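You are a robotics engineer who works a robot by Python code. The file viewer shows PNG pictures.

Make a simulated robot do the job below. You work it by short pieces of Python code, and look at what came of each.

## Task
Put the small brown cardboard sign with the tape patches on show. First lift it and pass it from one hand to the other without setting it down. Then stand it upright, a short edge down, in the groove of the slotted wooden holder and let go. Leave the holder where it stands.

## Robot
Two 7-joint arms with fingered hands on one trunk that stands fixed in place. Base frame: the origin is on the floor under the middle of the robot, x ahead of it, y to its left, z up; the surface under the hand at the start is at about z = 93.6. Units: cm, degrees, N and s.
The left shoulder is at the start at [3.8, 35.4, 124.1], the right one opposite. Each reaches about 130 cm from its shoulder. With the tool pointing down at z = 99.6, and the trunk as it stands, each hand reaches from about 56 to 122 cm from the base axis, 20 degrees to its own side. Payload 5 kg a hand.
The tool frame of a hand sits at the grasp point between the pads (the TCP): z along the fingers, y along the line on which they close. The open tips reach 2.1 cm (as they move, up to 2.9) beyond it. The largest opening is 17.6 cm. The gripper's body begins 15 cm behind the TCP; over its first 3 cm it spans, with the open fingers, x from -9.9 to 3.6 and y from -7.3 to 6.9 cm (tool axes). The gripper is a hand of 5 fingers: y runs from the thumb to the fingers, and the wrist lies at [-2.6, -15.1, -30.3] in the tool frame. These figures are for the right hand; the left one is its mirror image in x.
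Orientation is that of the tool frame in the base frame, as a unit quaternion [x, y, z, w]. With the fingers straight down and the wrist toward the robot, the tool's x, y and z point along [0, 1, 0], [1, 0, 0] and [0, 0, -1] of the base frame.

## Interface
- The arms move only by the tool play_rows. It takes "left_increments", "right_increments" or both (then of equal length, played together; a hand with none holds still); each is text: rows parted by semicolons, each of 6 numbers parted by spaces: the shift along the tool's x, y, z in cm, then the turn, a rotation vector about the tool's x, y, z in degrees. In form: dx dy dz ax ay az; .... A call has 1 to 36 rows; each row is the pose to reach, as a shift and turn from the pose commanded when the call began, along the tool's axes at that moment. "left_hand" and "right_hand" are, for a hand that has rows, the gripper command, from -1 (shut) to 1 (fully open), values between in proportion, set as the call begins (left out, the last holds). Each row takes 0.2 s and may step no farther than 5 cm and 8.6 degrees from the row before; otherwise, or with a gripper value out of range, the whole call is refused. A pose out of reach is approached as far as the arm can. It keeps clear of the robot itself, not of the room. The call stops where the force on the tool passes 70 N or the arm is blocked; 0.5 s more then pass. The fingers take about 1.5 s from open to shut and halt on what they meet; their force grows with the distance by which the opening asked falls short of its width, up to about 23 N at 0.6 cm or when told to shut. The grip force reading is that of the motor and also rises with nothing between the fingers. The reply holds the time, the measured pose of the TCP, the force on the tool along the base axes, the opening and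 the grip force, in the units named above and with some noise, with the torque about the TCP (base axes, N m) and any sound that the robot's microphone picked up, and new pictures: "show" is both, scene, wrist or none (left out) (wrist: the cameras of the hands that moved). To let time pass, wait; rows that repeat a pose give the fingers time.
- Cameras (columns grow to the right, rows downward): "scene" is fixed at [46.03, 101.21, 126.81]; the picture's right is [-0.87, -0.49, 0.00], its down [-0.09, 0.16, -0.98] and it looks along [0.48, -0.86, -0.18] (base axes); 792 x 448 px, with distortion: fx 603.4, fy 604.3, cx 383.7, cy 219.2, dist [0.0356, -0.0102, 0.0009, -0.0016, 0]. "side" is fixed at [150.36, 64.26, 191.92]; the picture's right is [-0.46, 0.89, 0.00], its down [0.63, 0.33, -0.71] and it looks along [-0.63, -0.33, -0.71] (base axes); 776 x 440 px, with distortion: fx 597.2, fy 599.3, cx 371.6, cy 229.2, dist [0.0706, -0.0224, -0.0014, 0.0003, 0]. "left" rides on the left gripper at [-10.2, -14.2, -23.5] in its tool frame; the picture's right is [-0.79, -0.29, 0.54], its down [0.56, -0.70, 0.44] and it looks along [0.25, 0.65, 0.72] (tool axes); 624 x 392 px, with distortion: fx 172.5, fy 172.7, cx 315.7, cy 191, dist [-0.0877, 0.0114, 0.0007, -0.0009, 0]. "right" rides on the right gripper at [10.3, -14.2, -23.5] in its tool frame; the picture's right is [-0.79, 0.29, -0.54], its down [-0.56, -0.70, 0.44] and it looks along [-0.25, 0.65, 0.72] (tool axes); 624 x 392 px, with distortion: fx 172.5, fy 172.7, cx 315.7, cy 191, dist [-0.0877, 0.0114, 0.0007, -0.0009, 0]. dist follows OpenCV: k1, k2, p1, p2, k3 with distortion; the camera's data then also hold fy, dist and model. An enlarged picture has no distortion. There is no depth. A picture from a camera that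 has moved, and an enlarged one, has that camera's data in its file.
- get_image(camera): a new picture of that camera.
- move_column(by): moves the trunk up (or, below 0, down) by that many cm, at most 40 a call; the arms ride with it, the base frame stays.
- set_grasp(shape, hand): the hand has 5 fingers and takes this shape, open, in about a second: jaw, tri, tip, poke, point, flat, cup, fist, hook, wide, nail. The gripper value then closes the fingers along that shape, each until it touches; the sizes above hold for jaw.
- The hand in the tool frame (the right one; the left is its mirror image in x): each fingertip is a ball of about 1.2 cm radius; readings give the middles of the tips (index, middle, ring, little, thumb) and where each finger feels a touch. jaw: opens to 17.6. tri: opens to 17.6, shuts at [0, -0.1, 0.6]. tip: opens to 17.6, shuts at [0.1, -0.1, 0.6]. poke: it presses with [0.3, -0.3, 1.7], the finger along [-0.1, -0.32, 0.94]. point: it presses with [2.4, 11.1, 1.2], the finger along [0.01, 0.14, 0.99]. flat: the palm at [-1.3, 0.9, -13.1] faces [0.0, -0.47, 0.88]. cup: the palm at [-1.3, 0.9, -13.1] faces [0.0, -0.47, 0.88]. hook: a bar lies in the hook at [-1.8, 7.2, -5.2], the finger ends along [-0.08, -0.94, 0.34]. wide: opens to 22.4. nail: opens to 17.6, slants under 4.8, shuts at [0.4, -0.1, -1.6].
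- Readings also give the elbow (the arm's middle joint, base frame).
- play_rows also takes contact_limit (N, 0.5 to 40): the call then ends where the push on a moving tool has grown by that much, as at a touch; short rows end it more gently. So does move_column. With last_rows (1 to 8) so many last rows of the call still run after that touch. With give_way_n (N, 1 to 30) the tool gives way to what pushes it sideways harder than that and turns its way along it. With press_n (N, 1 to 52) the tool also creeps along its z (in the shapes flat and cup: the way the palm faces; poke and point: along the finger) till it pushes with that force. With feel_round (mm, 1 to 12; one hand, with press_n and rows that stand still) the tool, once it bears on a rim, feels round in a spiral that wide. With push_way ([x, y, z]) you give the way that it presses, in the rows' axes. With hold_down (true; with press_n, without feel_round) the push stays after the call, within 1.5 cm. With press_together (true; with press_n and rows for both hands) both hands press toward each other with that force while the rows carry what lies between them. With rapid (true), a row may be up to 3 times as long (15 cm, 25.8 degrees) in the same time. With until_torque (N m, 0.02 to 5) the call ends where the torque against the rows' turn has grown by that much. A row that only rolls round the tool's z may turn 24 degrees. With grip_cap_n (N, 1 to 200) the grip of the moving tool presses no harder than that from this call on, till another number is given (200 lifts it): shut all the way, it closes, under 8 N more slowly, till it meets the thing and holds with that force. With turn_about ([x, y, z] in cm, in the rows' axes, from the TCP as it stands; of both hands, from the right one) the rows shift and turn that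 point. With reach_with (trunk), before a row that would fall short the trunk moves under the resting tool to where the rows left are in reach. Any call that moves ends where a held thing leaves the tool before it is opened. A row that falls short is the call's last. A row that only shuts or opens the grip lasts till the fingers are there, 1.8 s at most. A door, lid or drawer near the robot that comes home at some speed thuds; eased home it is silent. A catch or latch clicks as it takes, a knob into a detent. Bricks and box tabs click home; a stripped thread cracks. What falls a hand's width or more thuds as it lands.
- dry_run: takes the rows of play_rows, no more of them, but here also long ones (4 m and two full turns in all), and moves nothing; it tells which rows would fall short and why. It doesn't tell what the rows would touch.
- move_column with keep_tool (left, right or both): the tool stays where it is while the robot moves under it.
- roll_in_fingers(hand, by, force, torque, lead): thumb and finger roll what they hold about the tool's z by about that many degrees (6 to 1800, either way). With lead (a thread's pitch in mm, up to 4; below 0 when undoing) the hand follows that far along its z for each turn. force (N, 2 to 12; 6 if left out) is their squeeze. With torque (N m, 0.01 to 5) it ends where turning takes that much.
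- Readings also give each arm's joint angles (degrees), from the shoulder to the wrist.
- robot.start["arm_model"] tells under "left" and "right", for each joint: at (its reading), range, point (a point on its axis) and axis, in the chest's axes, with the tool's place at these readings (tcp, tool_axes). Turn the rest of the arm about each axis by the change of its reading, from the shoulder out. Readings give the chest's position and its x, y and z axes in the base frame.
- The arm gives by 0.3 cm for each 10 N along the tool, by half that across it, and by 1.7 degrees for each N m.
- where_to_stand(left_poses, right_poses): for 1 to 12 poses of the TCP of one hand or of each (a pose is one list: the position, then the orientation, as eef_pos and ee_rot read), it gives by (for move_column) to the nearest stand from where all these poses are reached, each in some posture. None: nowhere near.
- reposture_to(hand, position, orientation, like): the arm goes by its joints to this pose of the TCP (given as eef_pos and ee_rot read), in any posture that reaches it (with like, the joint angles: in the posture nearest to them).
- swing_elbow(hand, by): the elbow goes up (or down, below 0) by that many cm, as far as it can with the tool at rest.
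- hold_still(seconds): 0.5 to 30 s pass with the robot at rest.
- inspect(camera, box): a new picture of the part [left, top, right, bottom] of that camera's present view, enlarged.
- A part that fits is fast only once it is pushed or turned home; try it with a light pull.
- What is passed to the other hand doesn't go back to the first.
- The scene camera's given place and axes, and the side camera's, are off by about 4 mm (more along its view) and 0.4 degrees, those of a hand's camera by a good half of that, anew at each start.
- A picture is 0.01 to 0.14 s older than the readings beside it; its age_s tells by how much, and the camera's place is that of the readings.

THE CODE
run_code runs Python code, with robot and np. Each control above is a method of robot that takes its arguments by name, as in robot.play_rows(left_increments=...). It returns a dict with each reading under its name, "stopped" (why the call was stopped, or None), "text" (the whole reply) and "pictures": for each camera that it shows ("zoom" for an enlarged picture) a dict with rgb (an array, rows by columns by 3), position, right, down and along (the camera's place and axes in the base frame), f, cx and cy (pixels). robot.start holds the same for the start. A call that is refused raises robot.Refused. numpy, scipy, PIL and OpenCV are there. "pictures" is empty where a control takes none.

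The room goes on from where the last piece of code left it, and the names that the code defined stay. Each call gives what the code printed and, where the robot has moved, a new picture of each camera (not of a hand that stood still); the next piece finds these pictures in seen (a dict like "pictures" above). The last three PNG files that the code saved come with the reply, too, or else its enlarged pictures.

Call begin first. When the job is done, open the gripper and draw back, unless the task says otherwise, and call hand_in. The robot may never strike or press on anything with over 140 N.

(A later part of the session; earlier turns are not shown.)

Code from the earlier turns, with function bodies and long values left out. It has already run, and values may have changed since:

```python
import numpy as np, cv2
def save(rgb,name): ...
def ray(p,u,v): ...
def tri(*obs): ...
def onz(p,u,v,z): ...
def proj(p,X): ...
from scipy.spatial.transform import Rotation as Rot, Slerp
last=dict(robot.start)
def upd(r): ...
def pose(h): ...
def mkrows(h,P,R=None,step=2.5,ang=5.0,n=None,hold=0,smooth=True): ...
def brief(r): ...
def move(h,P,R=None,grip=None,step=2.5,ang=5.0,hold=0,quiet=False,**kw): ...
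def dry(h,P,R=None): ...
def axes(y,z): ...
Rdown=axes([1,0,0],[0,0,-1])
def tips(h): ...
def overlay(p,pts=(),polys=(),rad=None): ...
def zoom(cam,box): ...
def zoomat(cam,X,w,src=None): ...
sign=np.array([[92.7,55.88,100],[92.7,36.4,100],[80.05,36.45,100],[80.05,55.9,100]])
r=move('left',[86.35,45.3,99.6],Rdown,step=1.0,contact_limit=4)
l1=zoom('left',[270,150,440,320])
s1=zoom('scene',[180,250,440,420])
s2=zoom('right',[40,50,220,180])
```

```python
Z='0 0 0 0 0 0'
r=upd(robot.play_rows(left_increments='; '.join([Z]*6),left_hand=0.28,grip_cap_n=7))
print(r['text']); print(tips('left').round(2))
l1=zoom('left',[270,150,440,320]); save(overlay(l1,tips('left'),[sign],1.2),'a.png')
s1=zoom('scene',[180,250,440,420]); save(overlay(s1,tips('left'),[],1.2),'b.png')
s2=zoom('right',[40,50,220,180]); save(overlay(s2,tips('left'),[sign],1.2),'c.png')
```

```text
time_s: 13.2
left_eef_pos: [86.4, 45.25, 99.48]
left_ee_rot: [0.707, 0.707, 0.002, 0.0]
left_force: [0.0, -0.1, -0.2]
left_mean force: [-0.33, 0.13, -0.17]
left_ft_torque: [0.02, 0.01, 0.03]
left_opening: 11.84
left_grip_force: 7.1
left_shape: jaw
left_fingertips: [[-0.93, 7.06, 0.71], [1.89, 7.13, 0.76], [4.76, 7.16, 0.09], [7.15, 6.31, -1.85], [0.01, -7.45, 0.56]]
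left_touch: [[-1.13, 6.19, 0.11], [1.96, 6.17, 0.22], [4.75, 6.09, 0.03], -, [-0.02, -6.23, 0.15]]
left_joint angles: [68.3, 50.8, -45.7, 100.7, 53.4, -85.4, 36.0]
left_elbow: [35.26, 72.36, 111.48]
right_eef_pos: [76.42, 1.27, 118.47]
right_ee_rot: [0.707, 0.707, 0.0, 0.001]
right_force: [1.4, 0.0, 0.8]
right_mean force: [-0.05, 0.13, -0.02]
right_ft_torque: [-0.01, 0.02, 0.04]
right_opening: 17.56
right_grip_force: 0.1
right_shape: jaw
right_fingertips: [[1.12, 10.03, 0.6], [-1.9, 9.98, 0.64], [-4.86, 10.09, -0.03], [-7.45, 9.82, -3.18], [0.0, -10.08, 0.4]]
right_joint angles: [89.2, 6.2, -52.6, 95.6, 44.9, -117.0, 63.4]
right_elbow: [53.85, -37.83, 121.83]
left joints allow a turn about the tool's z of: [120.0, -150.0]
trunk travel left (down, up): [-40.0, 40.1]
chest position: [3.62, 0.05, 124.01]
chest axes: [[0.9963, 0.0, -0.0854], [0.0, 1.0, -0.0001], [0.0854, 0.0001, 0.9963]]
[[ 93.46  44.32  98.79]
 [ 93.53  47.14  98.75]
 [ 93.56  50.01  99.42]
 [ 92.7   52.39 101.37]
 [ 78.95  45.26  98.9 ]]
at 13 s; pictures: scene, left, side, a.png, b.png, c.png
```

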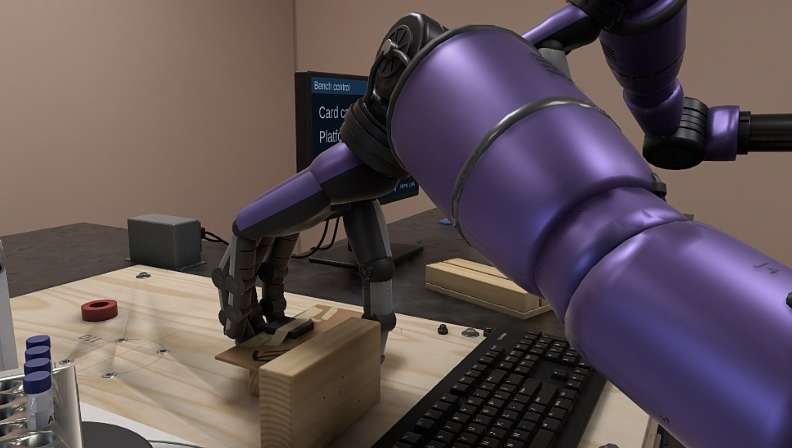

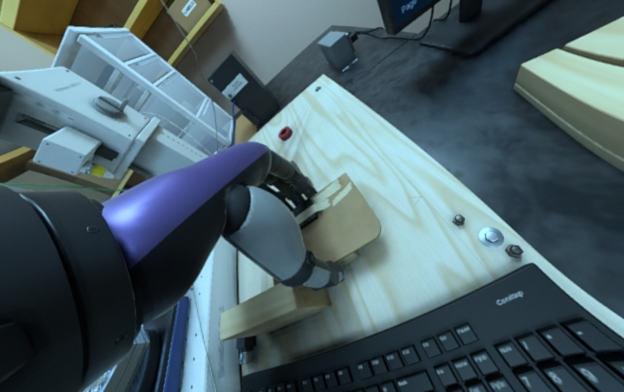

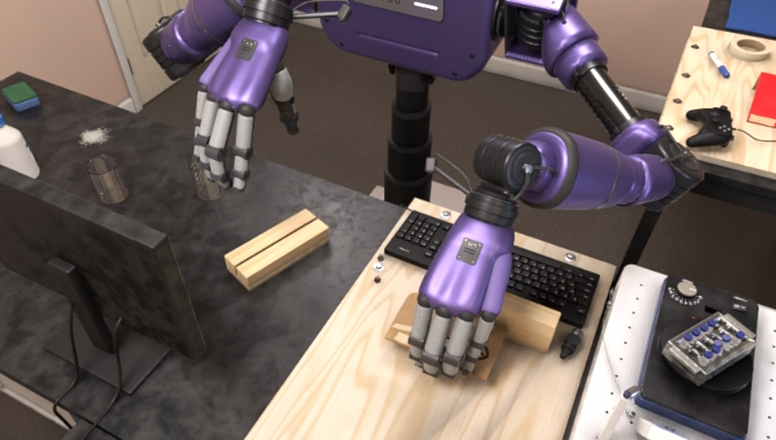

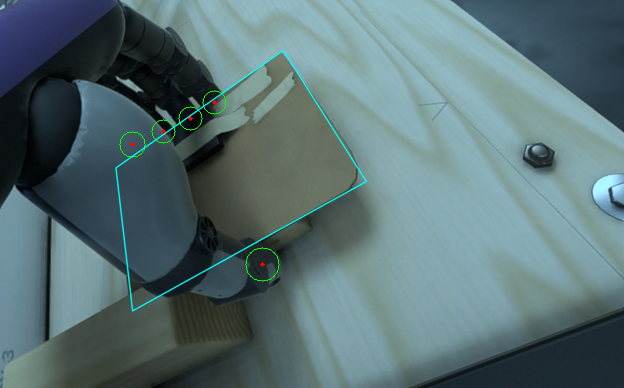

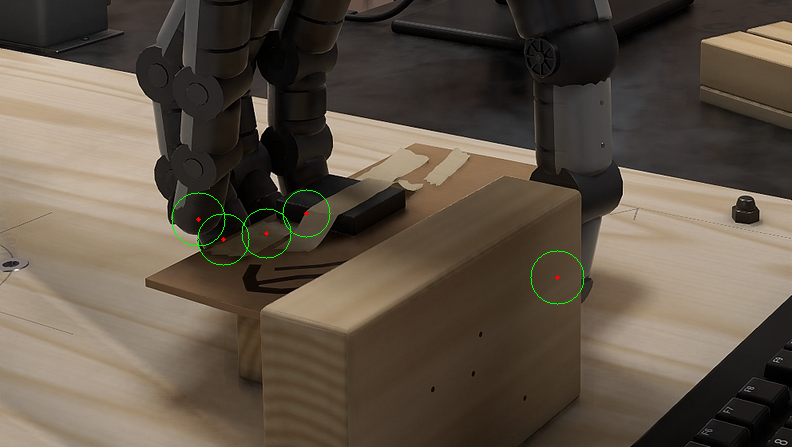

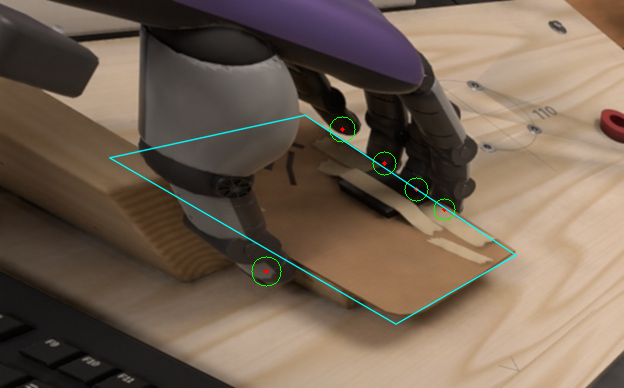

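```python
r=move('left',[86.7,45.25,102.5],Rdown,step=0.6,hold=3)
print(r['left_touch'],r['left_mean force'])
l1=zoom('left',[270,150,440,320]); save(l1['rgb'],'a.png')
s1=zoom('scene',[180,250,440,420]); save(s1['rgb'],'b.png')
s2=zoom('right',[40,50,220,180]); save(s2['rgb'],'c.png')
```

```text
stopped: None t 15.1
  left [86.67, 45.27, 102.56] [0.707, 0.707, 0.002, 0.0] F [0.2, -0.4, 0.0] open 11.91 gf 7.4 J [70.7, 49.9, -45.0, 99.6, 54.4, -87.7, 35.2] elb [35.94, 71.86, 113.15]
  right [76.43, 1.26, 118.46] [0.707, 0.707, 0.0, 0.001] F [0.3, 0.6, -0.1] open 17.56 gf 0.0 J [89.2, 6.2, -52.6, 95.6, 44.9, -117.0, 63.4] elb [53.85, -37.83, 121.83]
[[-1.09, 6.29, 0.13], [1.89, 6.2, 0.14], [4.77, 6.16, 0.04], None, [-0.02, -6.32, 0.19]] [0.14, 0.0, -0.02]
at 15 s; pictures: scene, left, side, a.png, b.png, c.png
```

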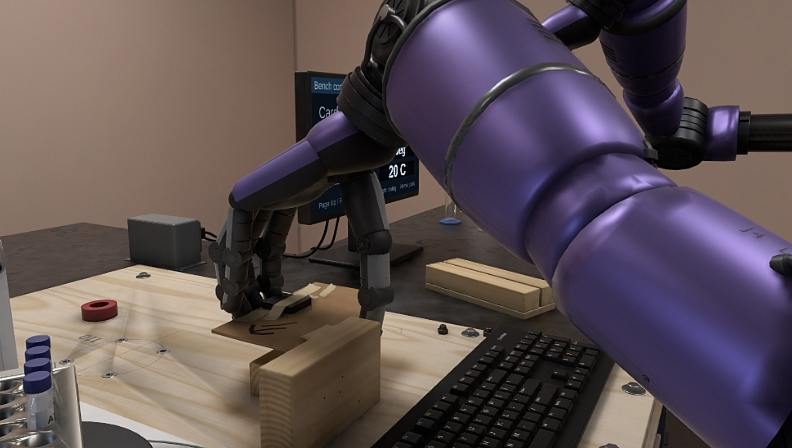

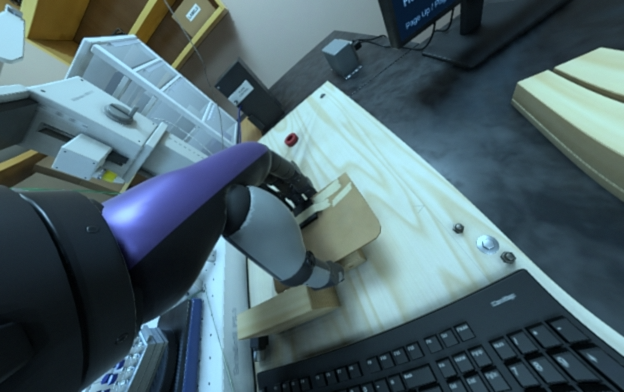

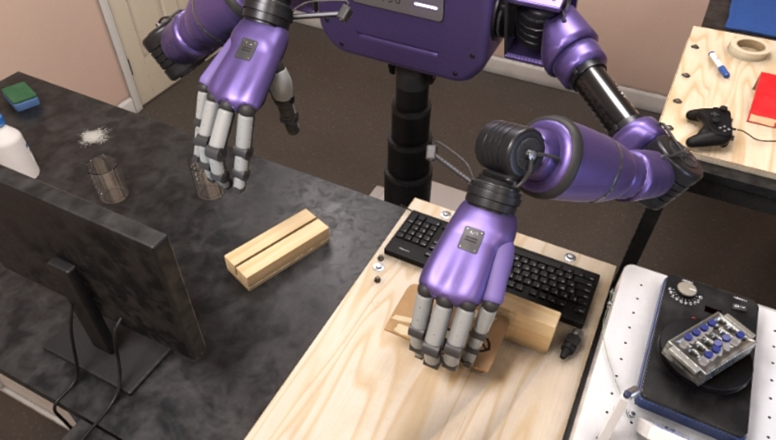

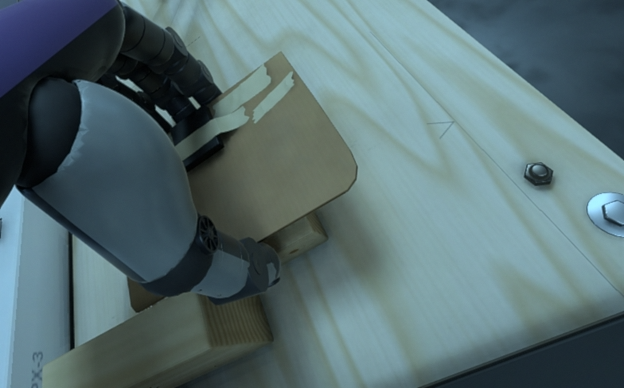

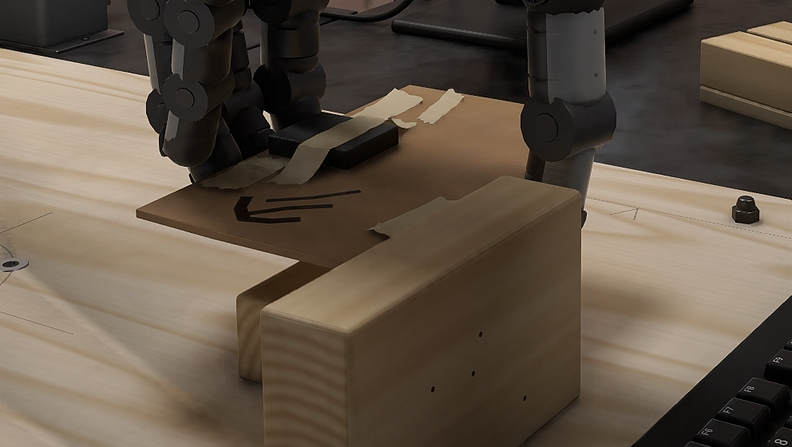

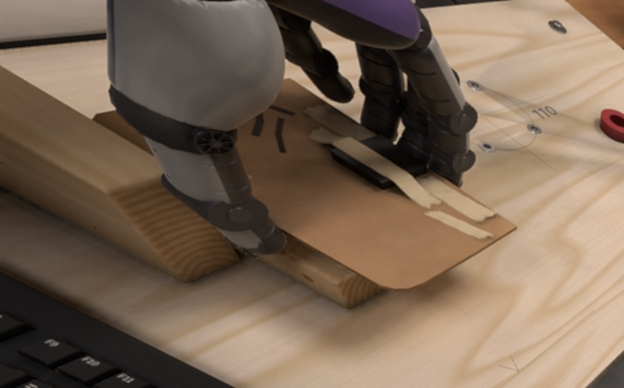

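```python
r=move('left',[86.7,45.0,118],Rdown,step=1.3)
print(r['left_touch'])
Rx=Rot.from_euler('x',-45,degrees=True)
nH=Rx.apply([0,0,1]); sH=Rx.apply([0,1,0])
CL=np.array([80,27,117.]); RL=Rx*Rdown; RR=axes(nH,sH)
Ppre=CL-6.0*sH-12*sH+np.array([-1.0,0,0])
print(Ppre)
dry('right',Ppre,RR); dry('left',CL,RL)
```

```text
stopped: None t 18.0
  left [86.59, 45.23, 118.02] [0.707, 0.707, -0.002, -0.001] F [0.2, 0.2, 0.5] open 11.77 gf 6.9 J [83.8, 45.5, -43.4, 92.9, 59.0, -98.7, 31.7] elb [40.13, 69.36, 120.36]
  right [76.41, 1.28, 118.51] [0.707, 0.708, 0.0, 0.001] F [-0.4, -0.2, 0.8] open 17.56 gf 0.0 J [88.9, 6.3, -52.8, 95.8, 44.7, -116.7, 63.4] elb [54.28, -37.94, 121.98]
[[-1.13, 6.35, 0.14], [1.85, 6.24, 0.07], [4.81, 6.12, 0.01], None, [-0.11, -6.31, 0.15]]
[ 79.          14.27207794 129.72792206]
right 15 every row is in reach
right fingertips at the last pose, as now bent (base frame): [[77.8, 21.8, 136.4], [80.8, 21.9, 136.4], [83.7, 21.4, 136.9], [86.4, 18.9, 139.0], [78.9, 7.5, 122.4]]
left 7 every row is in reach
left fingertips at the last pose, as now bent (base frame): [[87.2, 25.7, 117.2], [87.2, 27.7, 115.2], [87.3, 30.2, 113.6], [86.5, 33.3, 113.2], [72.8, 26.4, 116.7]]
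at 18 s; pictures: scene, left, side
```

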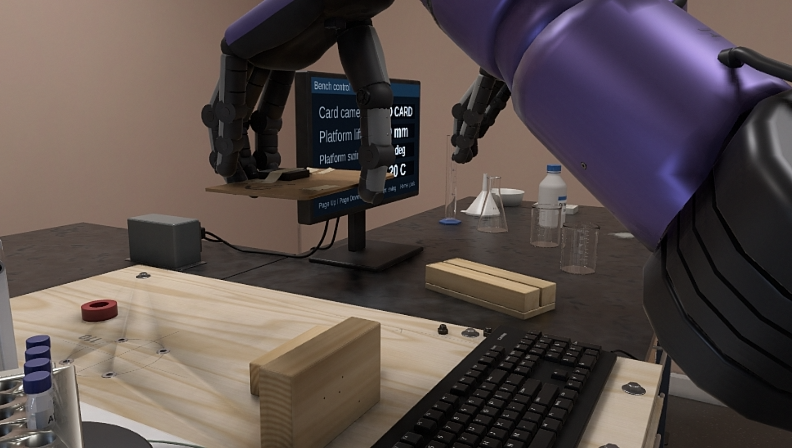

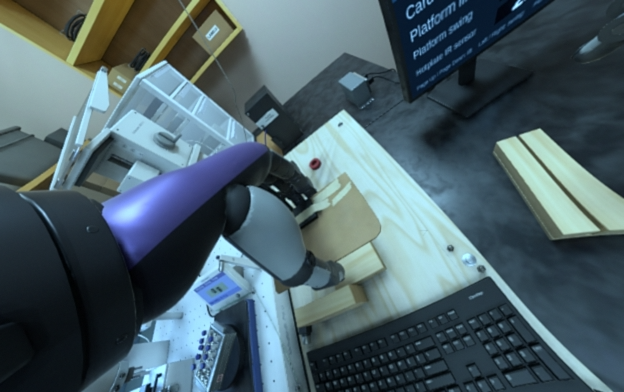

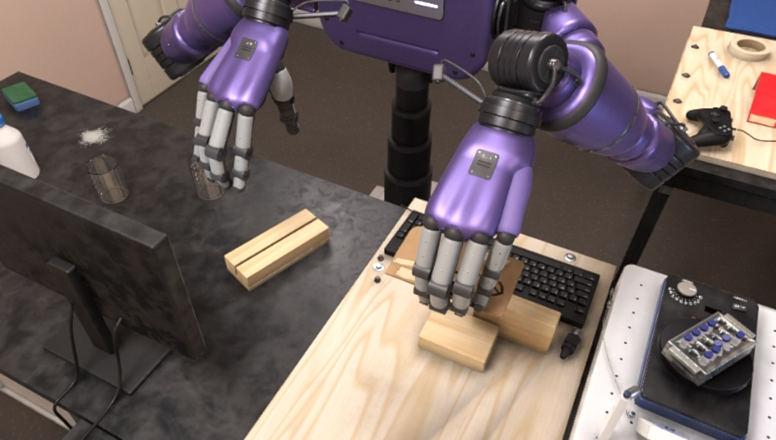

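```python
r=move('right',Ppre,RR,grip=-0.25,step=2.5,ang=5)
r=move('left',CL,RL,step=1.5,ang=3)
print(r['left_touch'], r['right_fingertips'])
```

```text
stopped: None t 22.5
  left [86.62, 45.23, 117.96] [0.707, 0.707, -0.002, 0.0] F [0.0, 0.2, -0.8] open 11.71 gf 7.8 J [84.0, 45.5, -43.4, 93.0, 59.0, -98.8, 31.8] elb [40.77, 69.24, 120.42]
  right [78.93, 14.29, 129.63] [0.0, 0.923, 0.384, 0.002] F [0.6, -0.2, -0.6] open 6.46 gf 0.1 J [76.6, 8.5, -34.9, 77.0, 103.1, -65.0, -36.6] elb [52.2, -40.54, 112.09]
stopped: None t 26.1
  left [80.04, 26.71, 116.97] [0.651, 0.654, -0.272, 0.272] F [-0.2, 0.3, -0.6] open 11.89 gf 6.3 J [59.6, 46.4, -24.1, 108.1, 75.8, -76.4, 58.0] elb [34.94, 70.17, 107.05]
  right [78.95, 14.13, 129.74] [0.001, 0.923, 0.384, 0.002] F [-1.2, 0.7, 0.0] open 6.46 gf 0.0 J [76.7, 8.5, -34.9, 77.1, 102.9, -64.9, -36.4] elb [52.15, -40.74, 112.32]
[[-1.17, 6.18, 0.06], [1.87, 6.19, 0.13], [4.84, 6.05, -0.05], None, [0.02, -6.35, 0.23]] [[1.07, 4.48, 0.68], [-1.91, 4.62, 0.75], [-4.73, 4.62, -0.01], [-7.41, 4.96, -2.11], [-0.02, -4.7, 0.6]]
at 26 s; pictures: scene, right, left, side
```

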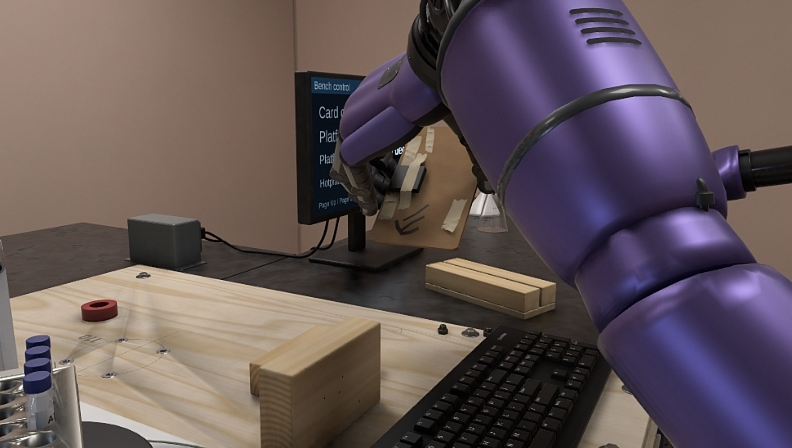

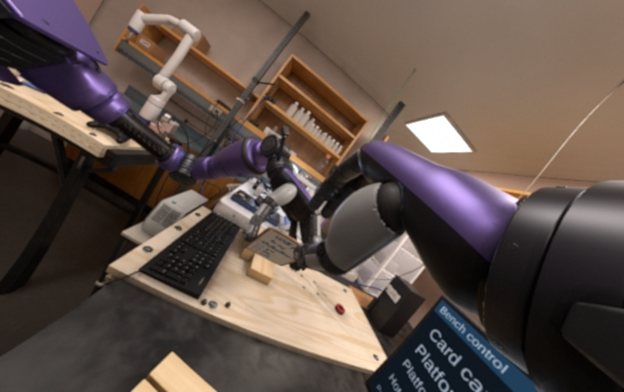

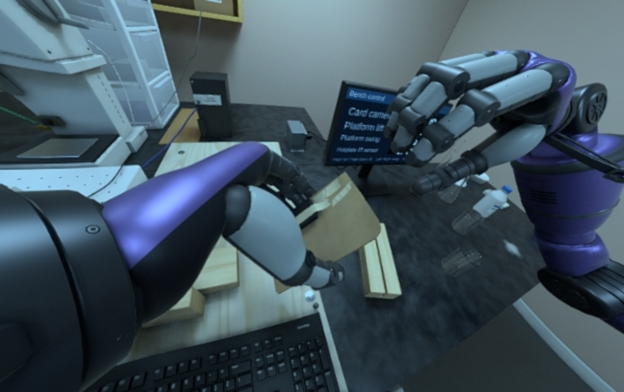

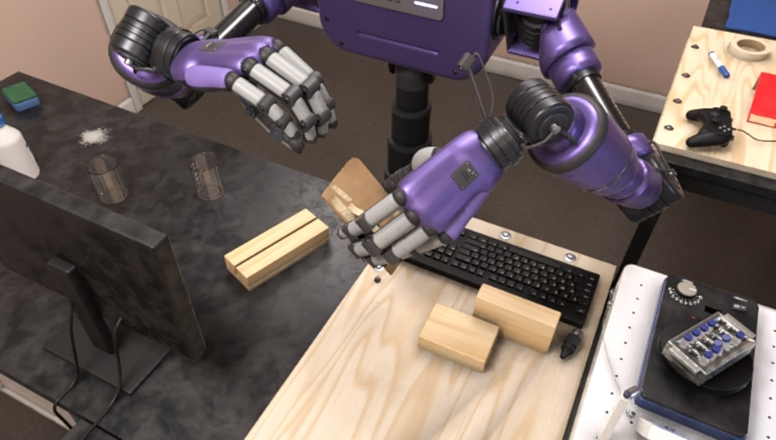

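```python
# sign in left tool frame: x along length, y across, z = -normal
signL=np.array([[10.65,6.2,-0.2],[-8.85,6.2,-0.2],[-8.85,-6.35,-0.2],[10.65,-6.35,-0.2]])
pL,RLm=pose('left'); sg=pL+RLm.apply(signL)
a=zoomat('right',sg.mean(0),104); save(overlay(a,[],[sg]),'a.png')
b=zoomat('scene',sg.mean(0),240); save(overlay(b,[],[sg]),'b.png')
c=zoomat('side',sg.mean(0),230); save(overlay(c,[],[sg]),'c.png')
```

```text
at 26 s; pictures: a.png, b.png, c.png
```

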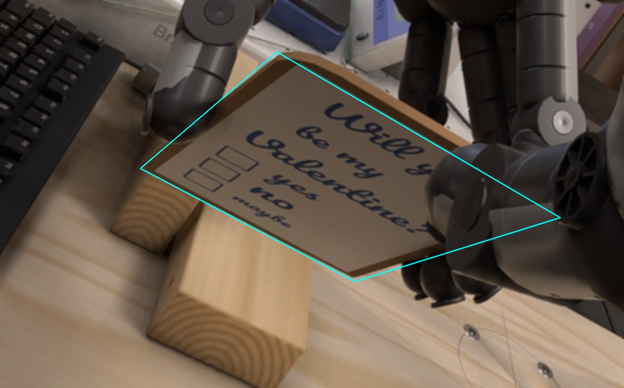

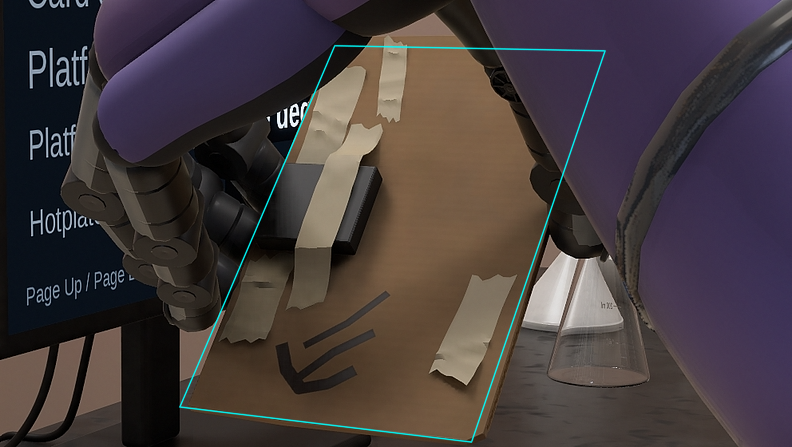

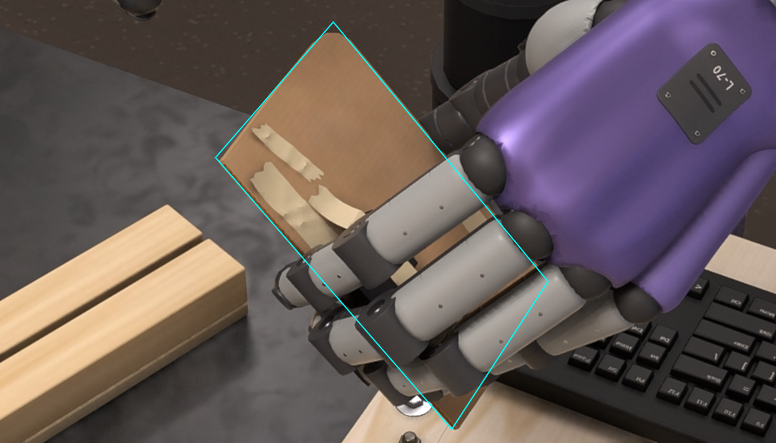

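```python
pL,RLm=pose('left')
sA=RLm.apply([1,0,0]); nA=-RLm.apply([0,0,1]); wA=RLm.apply([0,1,0])
RR=axes(nA,sA)
Pgr=pL+RLm.apply([-6.0,-0.9,0.0])+0.1*nA
r=move('right',Pgr-6.0*sA,RR,step=1.2,contact_limit=5)
pL,RLm=pose('left'); signL[:,2]=0.0; sg=pL+RLm.apply(signL)
a=zoomat('right',sg.mean(0),140,{'right':robot.get_image(camera='right')['pictures']['right']}); save(overlay(a,tips('right'),[sg],1.2),'a.png')
b=zoom('left',[290,140,460,290]); save(overlay(b,tips('right'),[sg],1.2),'b.png')
c=zoom('side',[240,110,440,250]); save(overlay(c,tips('right'),[sg],1.2),'c.png')
```

```text
stopped: None t 29.6
  left [80.03, 26.69, 116.98] [0.652, 0.654, -0.272, 0.272] F [0.4, -0.2, -0.3] open 11.89 gf 7.2 J [59.6, 46.4, -24.2, 108.0, 75.8, -76.4, 57.9] elb [35.09, 70.66, 106.82]
  right [79.24, 18.34, 125.47] [0.001, 0.925, 0.38, -0.004] F [-0.3, -0.1, 0.5] open 6.46 gf 0.0 J [74.9, 6.1, -37.5, 75.8, 101.6, -62.4, -38.2] elb [51.56, -38.53, 110.63]
at 30 s; pictures: scene, right, side, a.png, b.png, c.png
```

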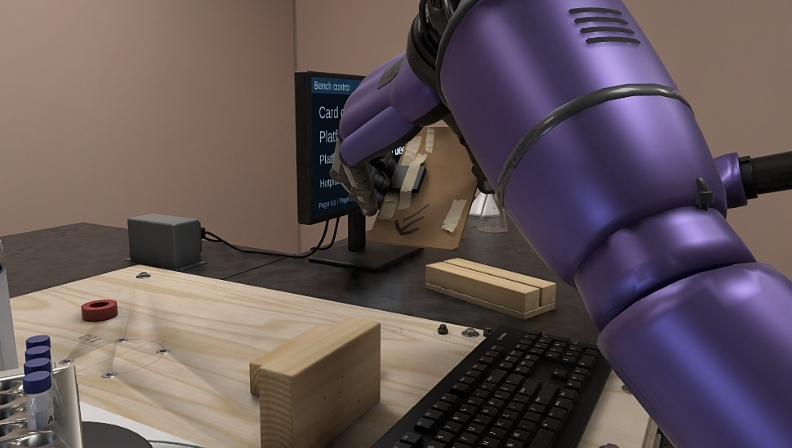

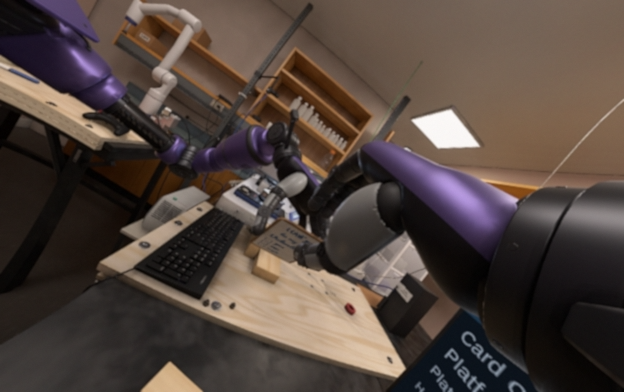

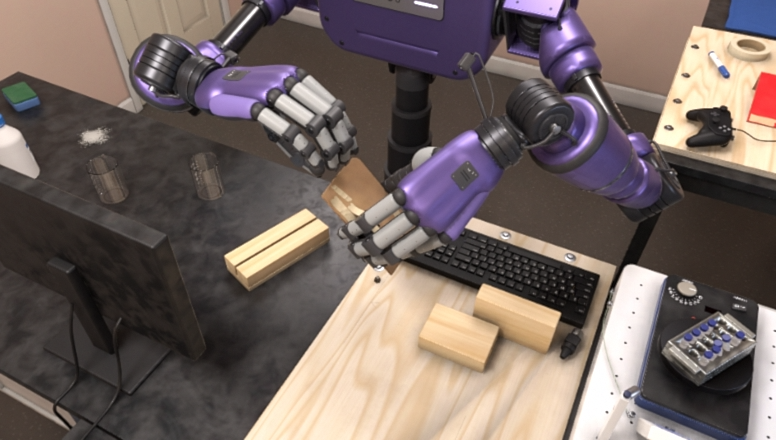

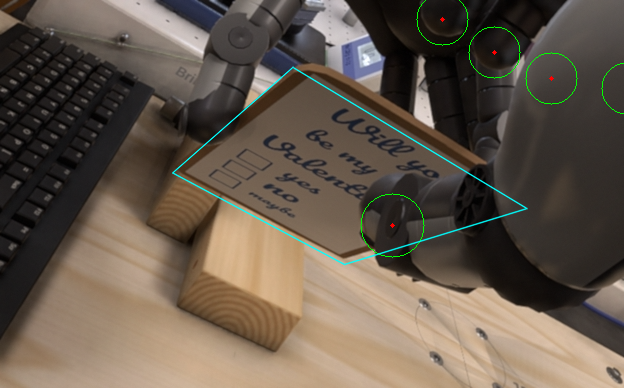

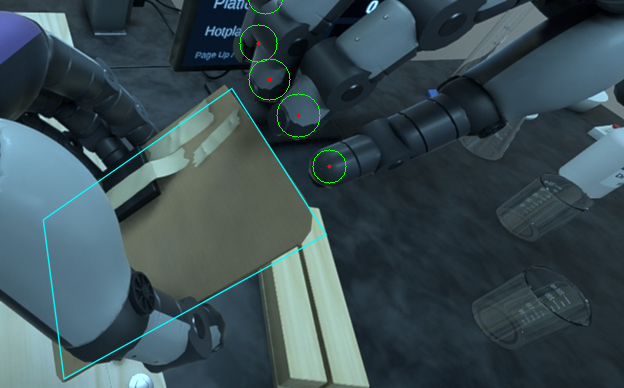

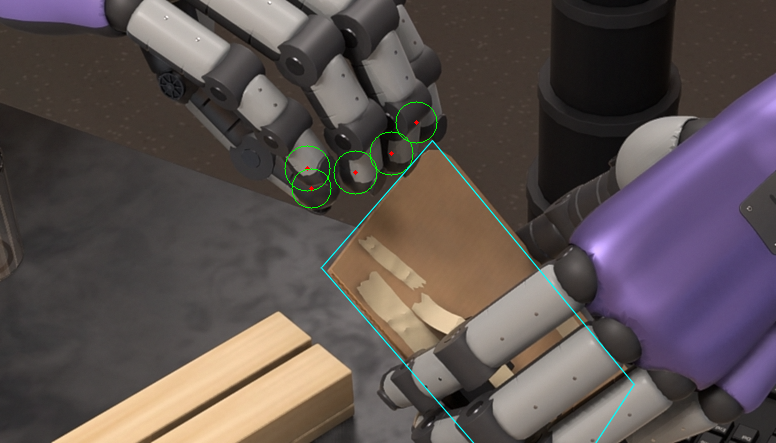

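```python
Pgr=pL+RLm.apply([-5.9,-0.9,0.0])+0.25*nA
r=move('right',Pgr,RR,step=1.0,contact_limit=3)
print(r.get('right_touch'),r.get('left_touch'))
r=upd(robot.play_rows(right_increments='; '.join([Z]*4),right_hand=-0.82,grip_cap_n=12)); brief(r)
print(r['right_fingertips'],r.get('right_touch'),r.get('left_touch'))
pL,RLm=pose('left'); sg=pL+RLm.apply(signL)
print('right tips in left frame',RLm.inv().apply(tips('right')-pL).round(2))
a=zoom('right',[215,190,355,290]); save(overlay(a,tips('right'),[sg],1.2),'a.png')
b=zoom('left',[290,140,460,290]); save(overlay(b,tips('right'),[sg],1.2),'b.png')
c=zoom('side',[260,120,460,260]); save(overlay(c,tips('right'),[sg],1.2),'c.png')
```

```text
stopped: None t 32.5
  left [80.03, 26.71, 116.98] [0.652, 0.654, -0.272, 0.271] F [-0.8, 0.5, 0.9] open 11.89 gf 6.7 J [59.6, 46.4, -24.2, 108.0, 75.8, -76.4, 57.9] elb [34.82, 70.73, 107.08]
  right [78.91, 22.68, 121.51] [-0.001, 0.924, 0.381, -0.001] F [0.1, -0.1, 0.5] open 6.46 gf 0.1 J [72.4, 2.9, -39.0, 74.3, 99.4, -60.0, -40.7] elb [51.43, -35.77, 108.46]
None [[-1.05, 6.27, 0.12], [1.89, 6.19, 0.04], [4.81, 6.07, 0.02], None, [0.03, -6.27, 0.19]]
stopped: None t 34.2
  left [80.04, 26.7, 116.96] [0.652, 0.654, -0.272, 0.271] F [0.0, -0.5, -0.8] open 11.89 gf 7.2 J [59.6, 46.4, -24.2, 108.1, 75.8, -76.4, 57.9] elb [34.92, 70.3, 106.93]
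  right [78.94, 22.66, 121.5] [-0.002, 0.924, 0.381, -0.002] F [-0.3, 0.0, 0.6] open 1.8 gf 0.1 J [72.4, 2.9, -39.0, 74.3, 99.4, -60.0, -40.8] elb [51.32, -35.44, 108.63]
[[1.13, 2.03, 0.63], [-1.9, 1.91, 0.58], [-4.72, 2.1, 0.05], [-7.57, 2.54, -2.18], [-0.03, -2.17, 0.5]] None [[-1.1, 6.17, 0.08], [1.92, 6.21, 0.09], [4.81, 6.16, 0.03], None, [-0.01, -6.33, 0.19]]
right tips in left frame [[-5.44 -2.26 -2.36]
 [-5.48  0.78 -2.25]
 [-6.    3.6  -2.45]
 [-8.23  6.45 -2.9 ]
 [-5.57 -1.09  1.83]]
at 34 s; pictures: scene, right, side, a.png, b.png, c.png
```

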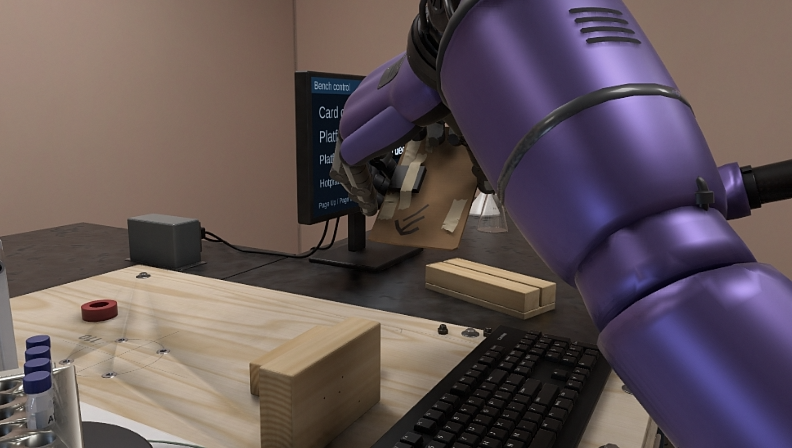

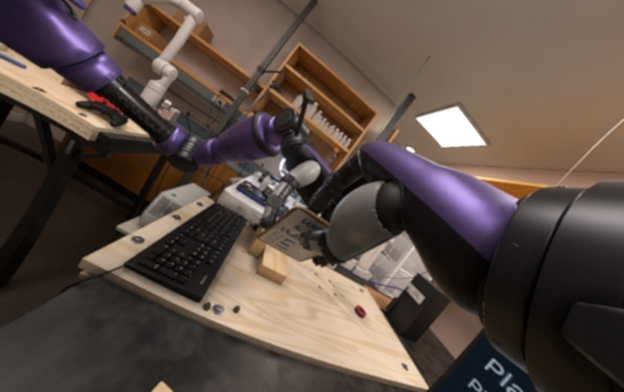

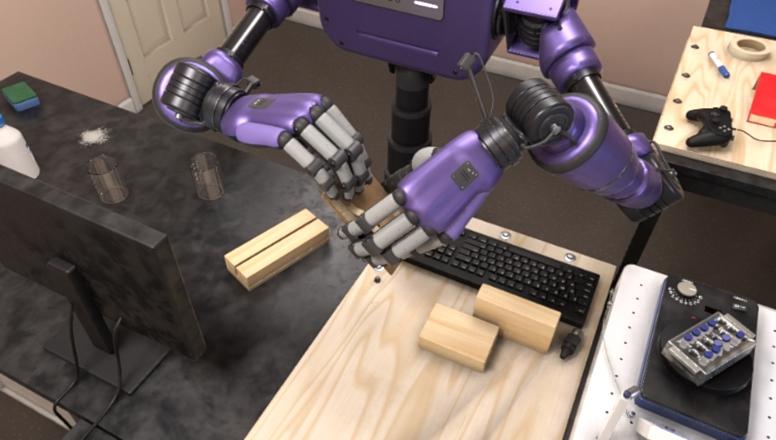

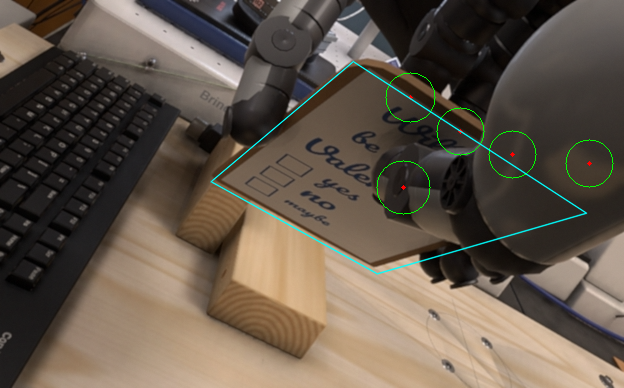

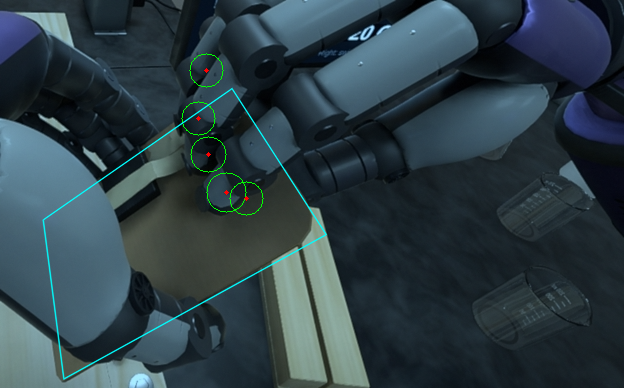

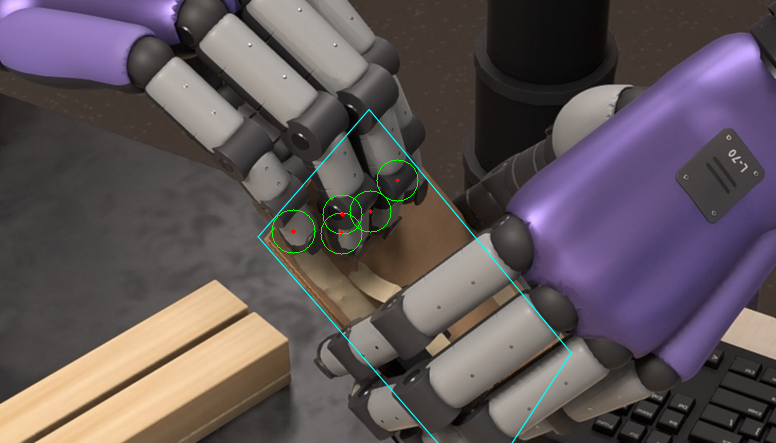

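```python
r=upd(robot.play_rows(right_increments='; '.join([Z]*4),right_hand=-0.93)); brief(r)
print(r['right_fingertips'],r.get('right_touch'),r.get('left_touch'),r['right_mean force'],r['left_mean force'])
a=zoom('right',[215,190,355,290]); save(overlay(a,tips('right'),[sg],1.2),'a.png')
```

```text
stopped: None t 36.5
  left [80.05, 26.71, 116.94] [0.652, 0.654, -0.272, 0.27] F [-0.2, 0.8, -0.3] open 11.88 gf 7.0 J [59.6, 46.4, -24.2, 108.0, 75.9, -76.4, 57.8] elb [35.09, 70.54, 106.79]
  right [78.93, 22.65, 121.53] [-0.002, 0.924, 0.381, -0.002] F [-0.8, -0.1, 0.7] open 0.59 gf 2.9 J [72.4, 2.9, -38.9, 74.3, 99.5, -60.1, -40.9] elb [51.26, -35.65, 108.5]
[[1.03, 1.22, 0.66], [-1.93, 1.38, 0.55], [-4.85, 1.22, 0.17], [-7.49, 1.38, -2.11], [0.02, -1.56, 0.44]] [[1.03, 0.08, 0.63], None, [-4.94, 0.28, 0.05], None, [-0.01, -0.28, 0.53]] [[-1.13, 6.29, -0.03], [1.88, 6.16, 0.15], [4.78, 6.07, 0.0], None, [-0.03, -6.26, 0.22]] [-0.22, -0.25, 0.3] [0.19, 0.07, -0.04]
at 37 s; pictures: scene, right, side, a.png
```

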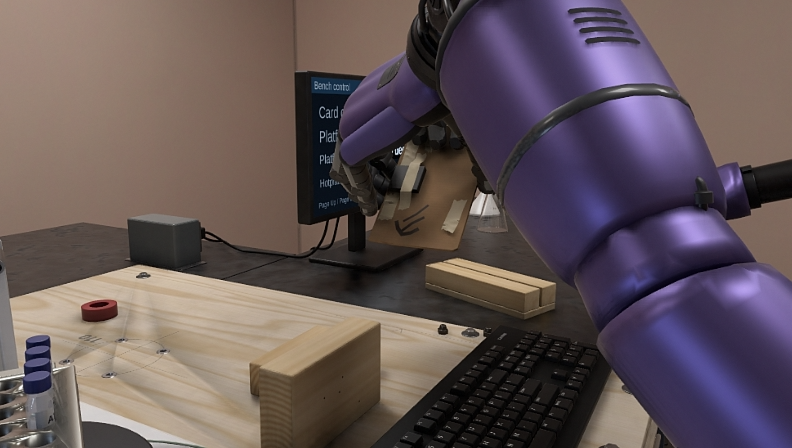

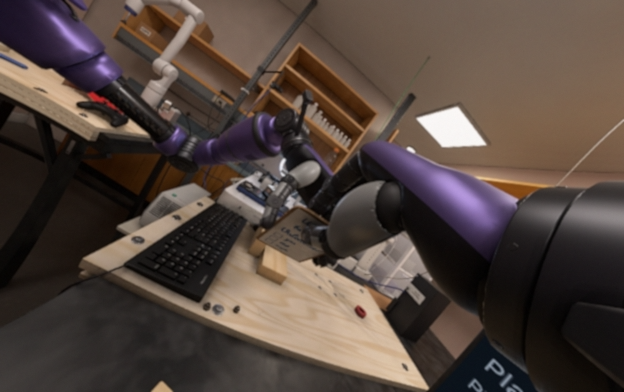

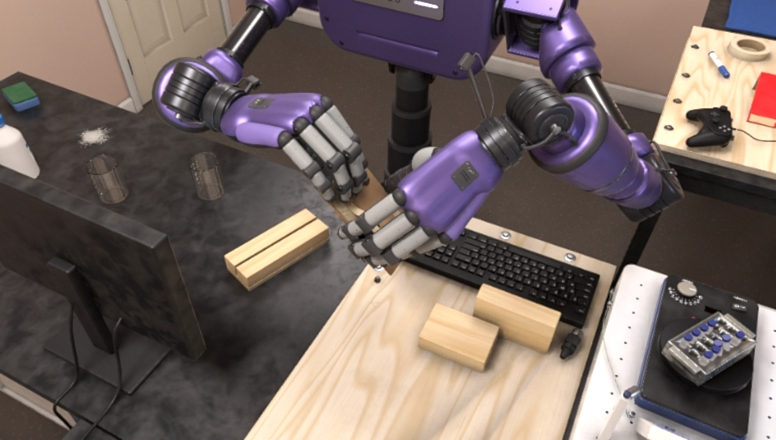

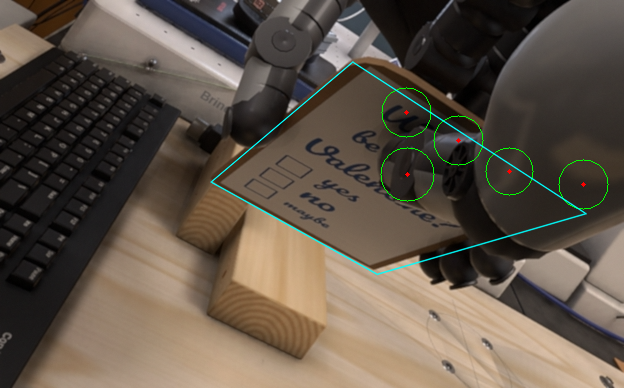

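```python
r=upd(robot.play_rows(right_increments='; '.join([Z]*6),right_hand=-1,grip_cap_n=18)); brief(r)
print(r['right_fingertips'],r.get('right_touch'),r.get('left_touch'),r['right_mean force'],r['left_mean force'])
a=zoom('right',[215,190,355,290]); save(overlay(a,tips('right'),[sg],1.2),'a.png')
```

```text
stopped: None t 38.1
  left [80.03, 26.7, 116.96] [0.652, 0.654, -0.274, 0.27] F [0.4, 0.8, 0.5] open 11.88 gf 7.4 J [59.7, 46.4, -24.2, 107.9, 76.0, -76.5, 57.8] elb [34.89, 70.44, 107.09]
  right [78.93, 22.66, 121.5] [-0.004, 0.925, 0.381, -0.001] F [-0.4, 0.2, -0.3] open 0.53 gf 17.9 J [72.4, 2.9, -38.9, 74.2, 99.5, -60.1, -41.0] elb [51.26, -35.65, 108.5]
[[1.06, 1.08, 0.64], [-1.94, 1.19, 0.62], [-4.83, 1.18, 0.09], [-7.49, 1.3, -2.09], [-0.07, -1.32, 0.31]] [[1.11, 0.19, 0.6], [-2.07, 0.27, 0.62], [-4.88, 0.18, -0.05], None, [0.02, -0.21, 0.39]] [[-1.08, 6.17, 0.03], [1.91, 6.23, 0.11], [4.8, 6.06, -0.06], None, [0.05, -6.32, 0.17]] [-0.17, -0.2, 0.12] [0.06, 0.03, -0.32]
at 38 s; pictures: scene, side, a.png
```

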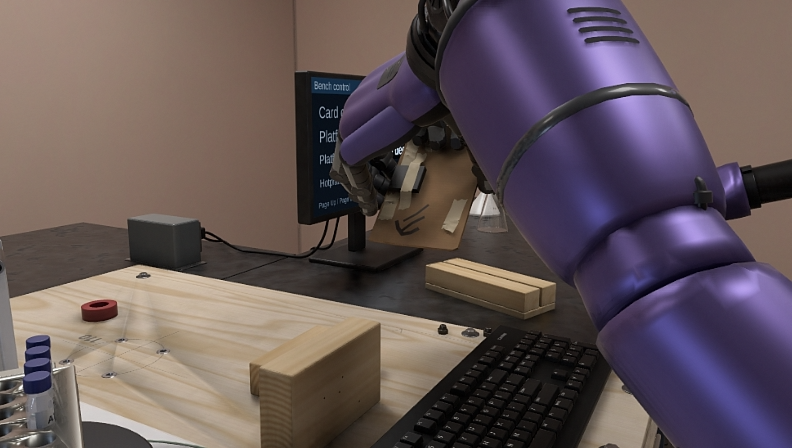

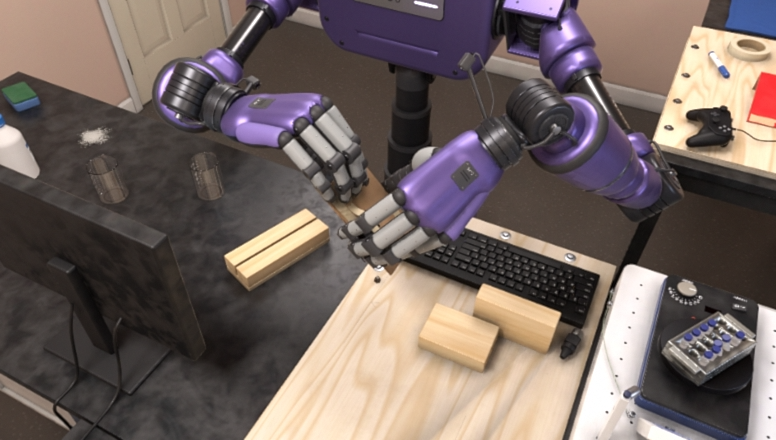

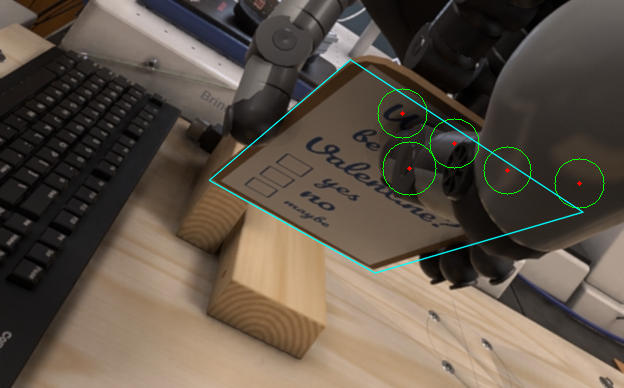

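```python
r=upd(robot.play_rows(left_increments='; '.join([Z]*6),left_hand=0.75)); brief(r)
print(r['right_fingertips'],r.get('right_touch'),r.get('left_touch'),r['right_mean force'],r['left_mean force'])
a=zoom('right',[215,190,355,290]); save(overlay(a,tips('right'),[sg],1.2),'a.png')
```

```text
stopped: None t 40.3
  left [80.04, 26.71, 116.97] [0.652, 0.654, -0.271, 0.27] F [0.4, -0.1, -0.8] open 15.49 gf 0.1 J [59.6, 46.4, -24.2, 108.1, 75.8, -76.4, 57.9] elb [34.89, 70.44, 107.09]
  right [78.94, 22.66, 121.49] [-0.002, 0.925, 0.381, -0.002] F [0.4, 0.0, 0.3] open 0.52 gf 18.0 J [72.4, 2.9, -39.0, 74.3, 99.4, -60.0, -40.7] elb [51.24, -35.66, 108.61]
[[1.15, 1.16, 0.52], [-1.91, 1.18, 0.61], [-4.77, 1.05, -0.03], [-7.49, 1.3, -2.09], [0.13, -1.34, 0.34]] [[1.18, 0.18, 0.67], [-1.9, 0.1, 0.51], [-4.82, 0.07, -0.11], None, [-0.01, -0.21, 0.54]] None [-0.14, 0.22, 0.06] [0.23, -0.34, -0.2]
at 40 s; pictures: scene, left, side, a.png
```

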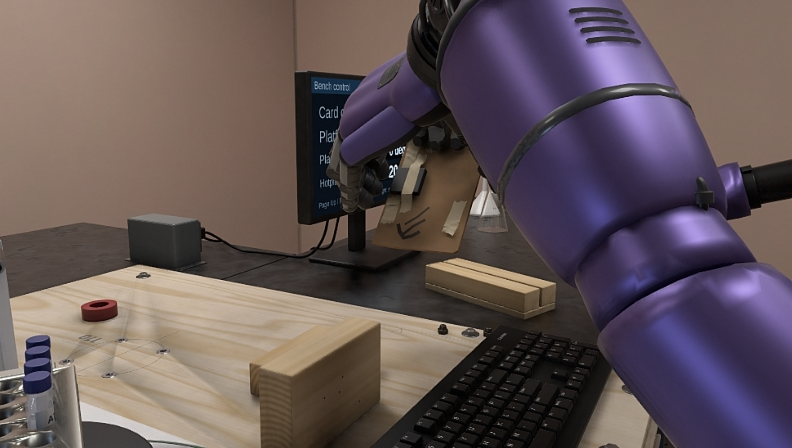

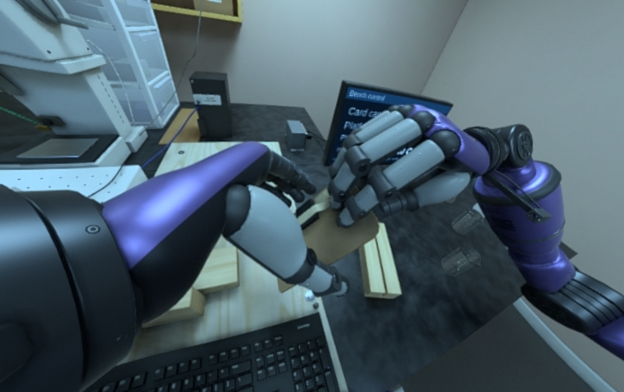

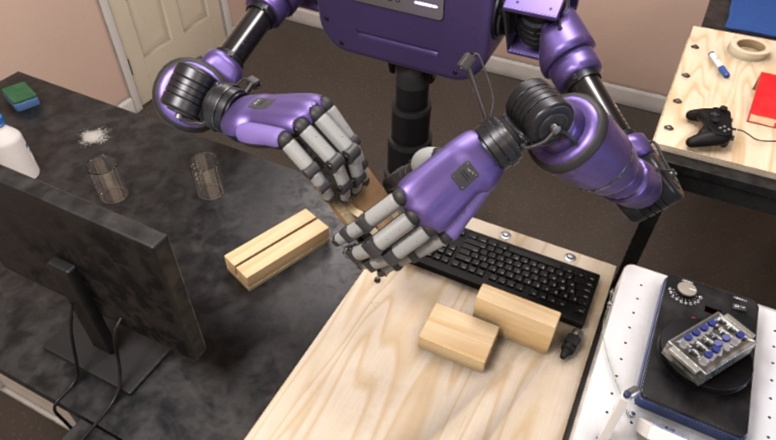

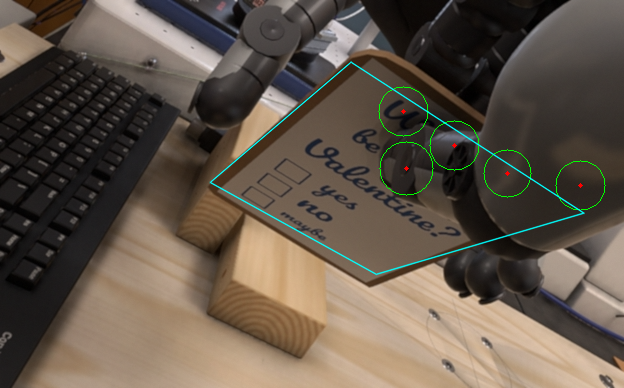

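```python
pL,RLm=pose('left')
r=move('left',pL+8*nA,RLm,step=1.2)
r=move('left',[72,44,124],Rdown,step=2.0,ang=4)
print(r.get('right_touch'))
G0=np.array([69.82,7.91]); G1=np.array([90.22,0.49]); g=(G1-G0)/np.linalg.norm(G1-G0)
gd=np.r_[g,0]; gn=np.array([-g[1],g[0],0]); Gc=np.r_[(G0+G1)/2,0]; print(gd,gn,Gc)
Rins=axes(gn,[0,0,-1])
Pins=Gc-0.9*gd+np.array([0,0,120.])
r=move('right',Pins,Rins,step=1.5,ang=3)
print(r.get('right_touch'))
```

```text
stopped: None t 42.2
  left [80.22, 32.51, 122.65] [0.652, 0.654, -0.272, 0.27] F [-0.2, -0.4, -0.8] open 15.49 gf 0.0 J [64.1, 48.7, -21.5, 103.2, 81.3, -80.7, 54.0] elb [35.0, 71.96, 110.32]
  right [78.95, 22.66, 121.46] [-0.002, 0.925, 0.381, -0.002] F [0.6, -0.6, 0.1] open 0.53 gf 18.2 J [72.4, 2.9, -39.0, 74.3, 99.4, -60.0, -40.7] elb [51.24, -35.66, 108.61]
stopped: None t 45.1
  left [71.75, 44.09, 124.23] [0.707, 0.708, 0.001, 0.004] F [1.1, -0.6, -0.2] open 15.49 gf 0.1 J [90.8, 55.9, -45.1, 111.3, 72.2, -105.2, 44.2] elb [34.23, 75.02, 124.9]
  right [78.94, 22.68, 121.53] [-0.002, 0.925, 0.381, -0.001] F [0.7, -1.1, 0.4] open 0.53 gf 17.8 J [73.0, 3.3, -39.7, 74.2, 100.2, -59.4, -40.7] elb [51.41, -35.81, 108.52]
[[1.14, 0.25, 0.48], [-1.75, 0.12, 0.44], [-4.81, -0.05, -0.04], None, [0.05, -0.27, 0.57]]
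[ 0.93976652 -0.34181704  0.        ] [0.34181704 0.93976652 0.        ] [80.02  4.2   0.  ]
stopped: None t 49.2
  left [71.79, 44.09, 124.21] [0.706, 0.708, 0.003, 0.0] F [-0.2, -0.9, 0.2] open 15.49 gf 0.1 J [90.9, 55.7, -45.5, 111.2, 71.9, -105.6, 44.1] elb [34.18, 75.25, 125.12]
  right [79.31, 4.62, 119.75] [0.172, 0.985, -0.001, -0.001] F [0.4, 0.0, 0.7] open 0.53 gf 18.0 J [94.5, 12.5, -56.3, 77.0, 86.2, -85.9, -7.2] elb [52.94, -43.41, 126.45]
[[1.06, 0.17, 0.47], [-1.85, 0.12, 0.51], [-4.7, -0.04, 0.0], None, [-0.01, -0.22, 0.51]]
at 49 s; pictures: scene, right, left, side
```

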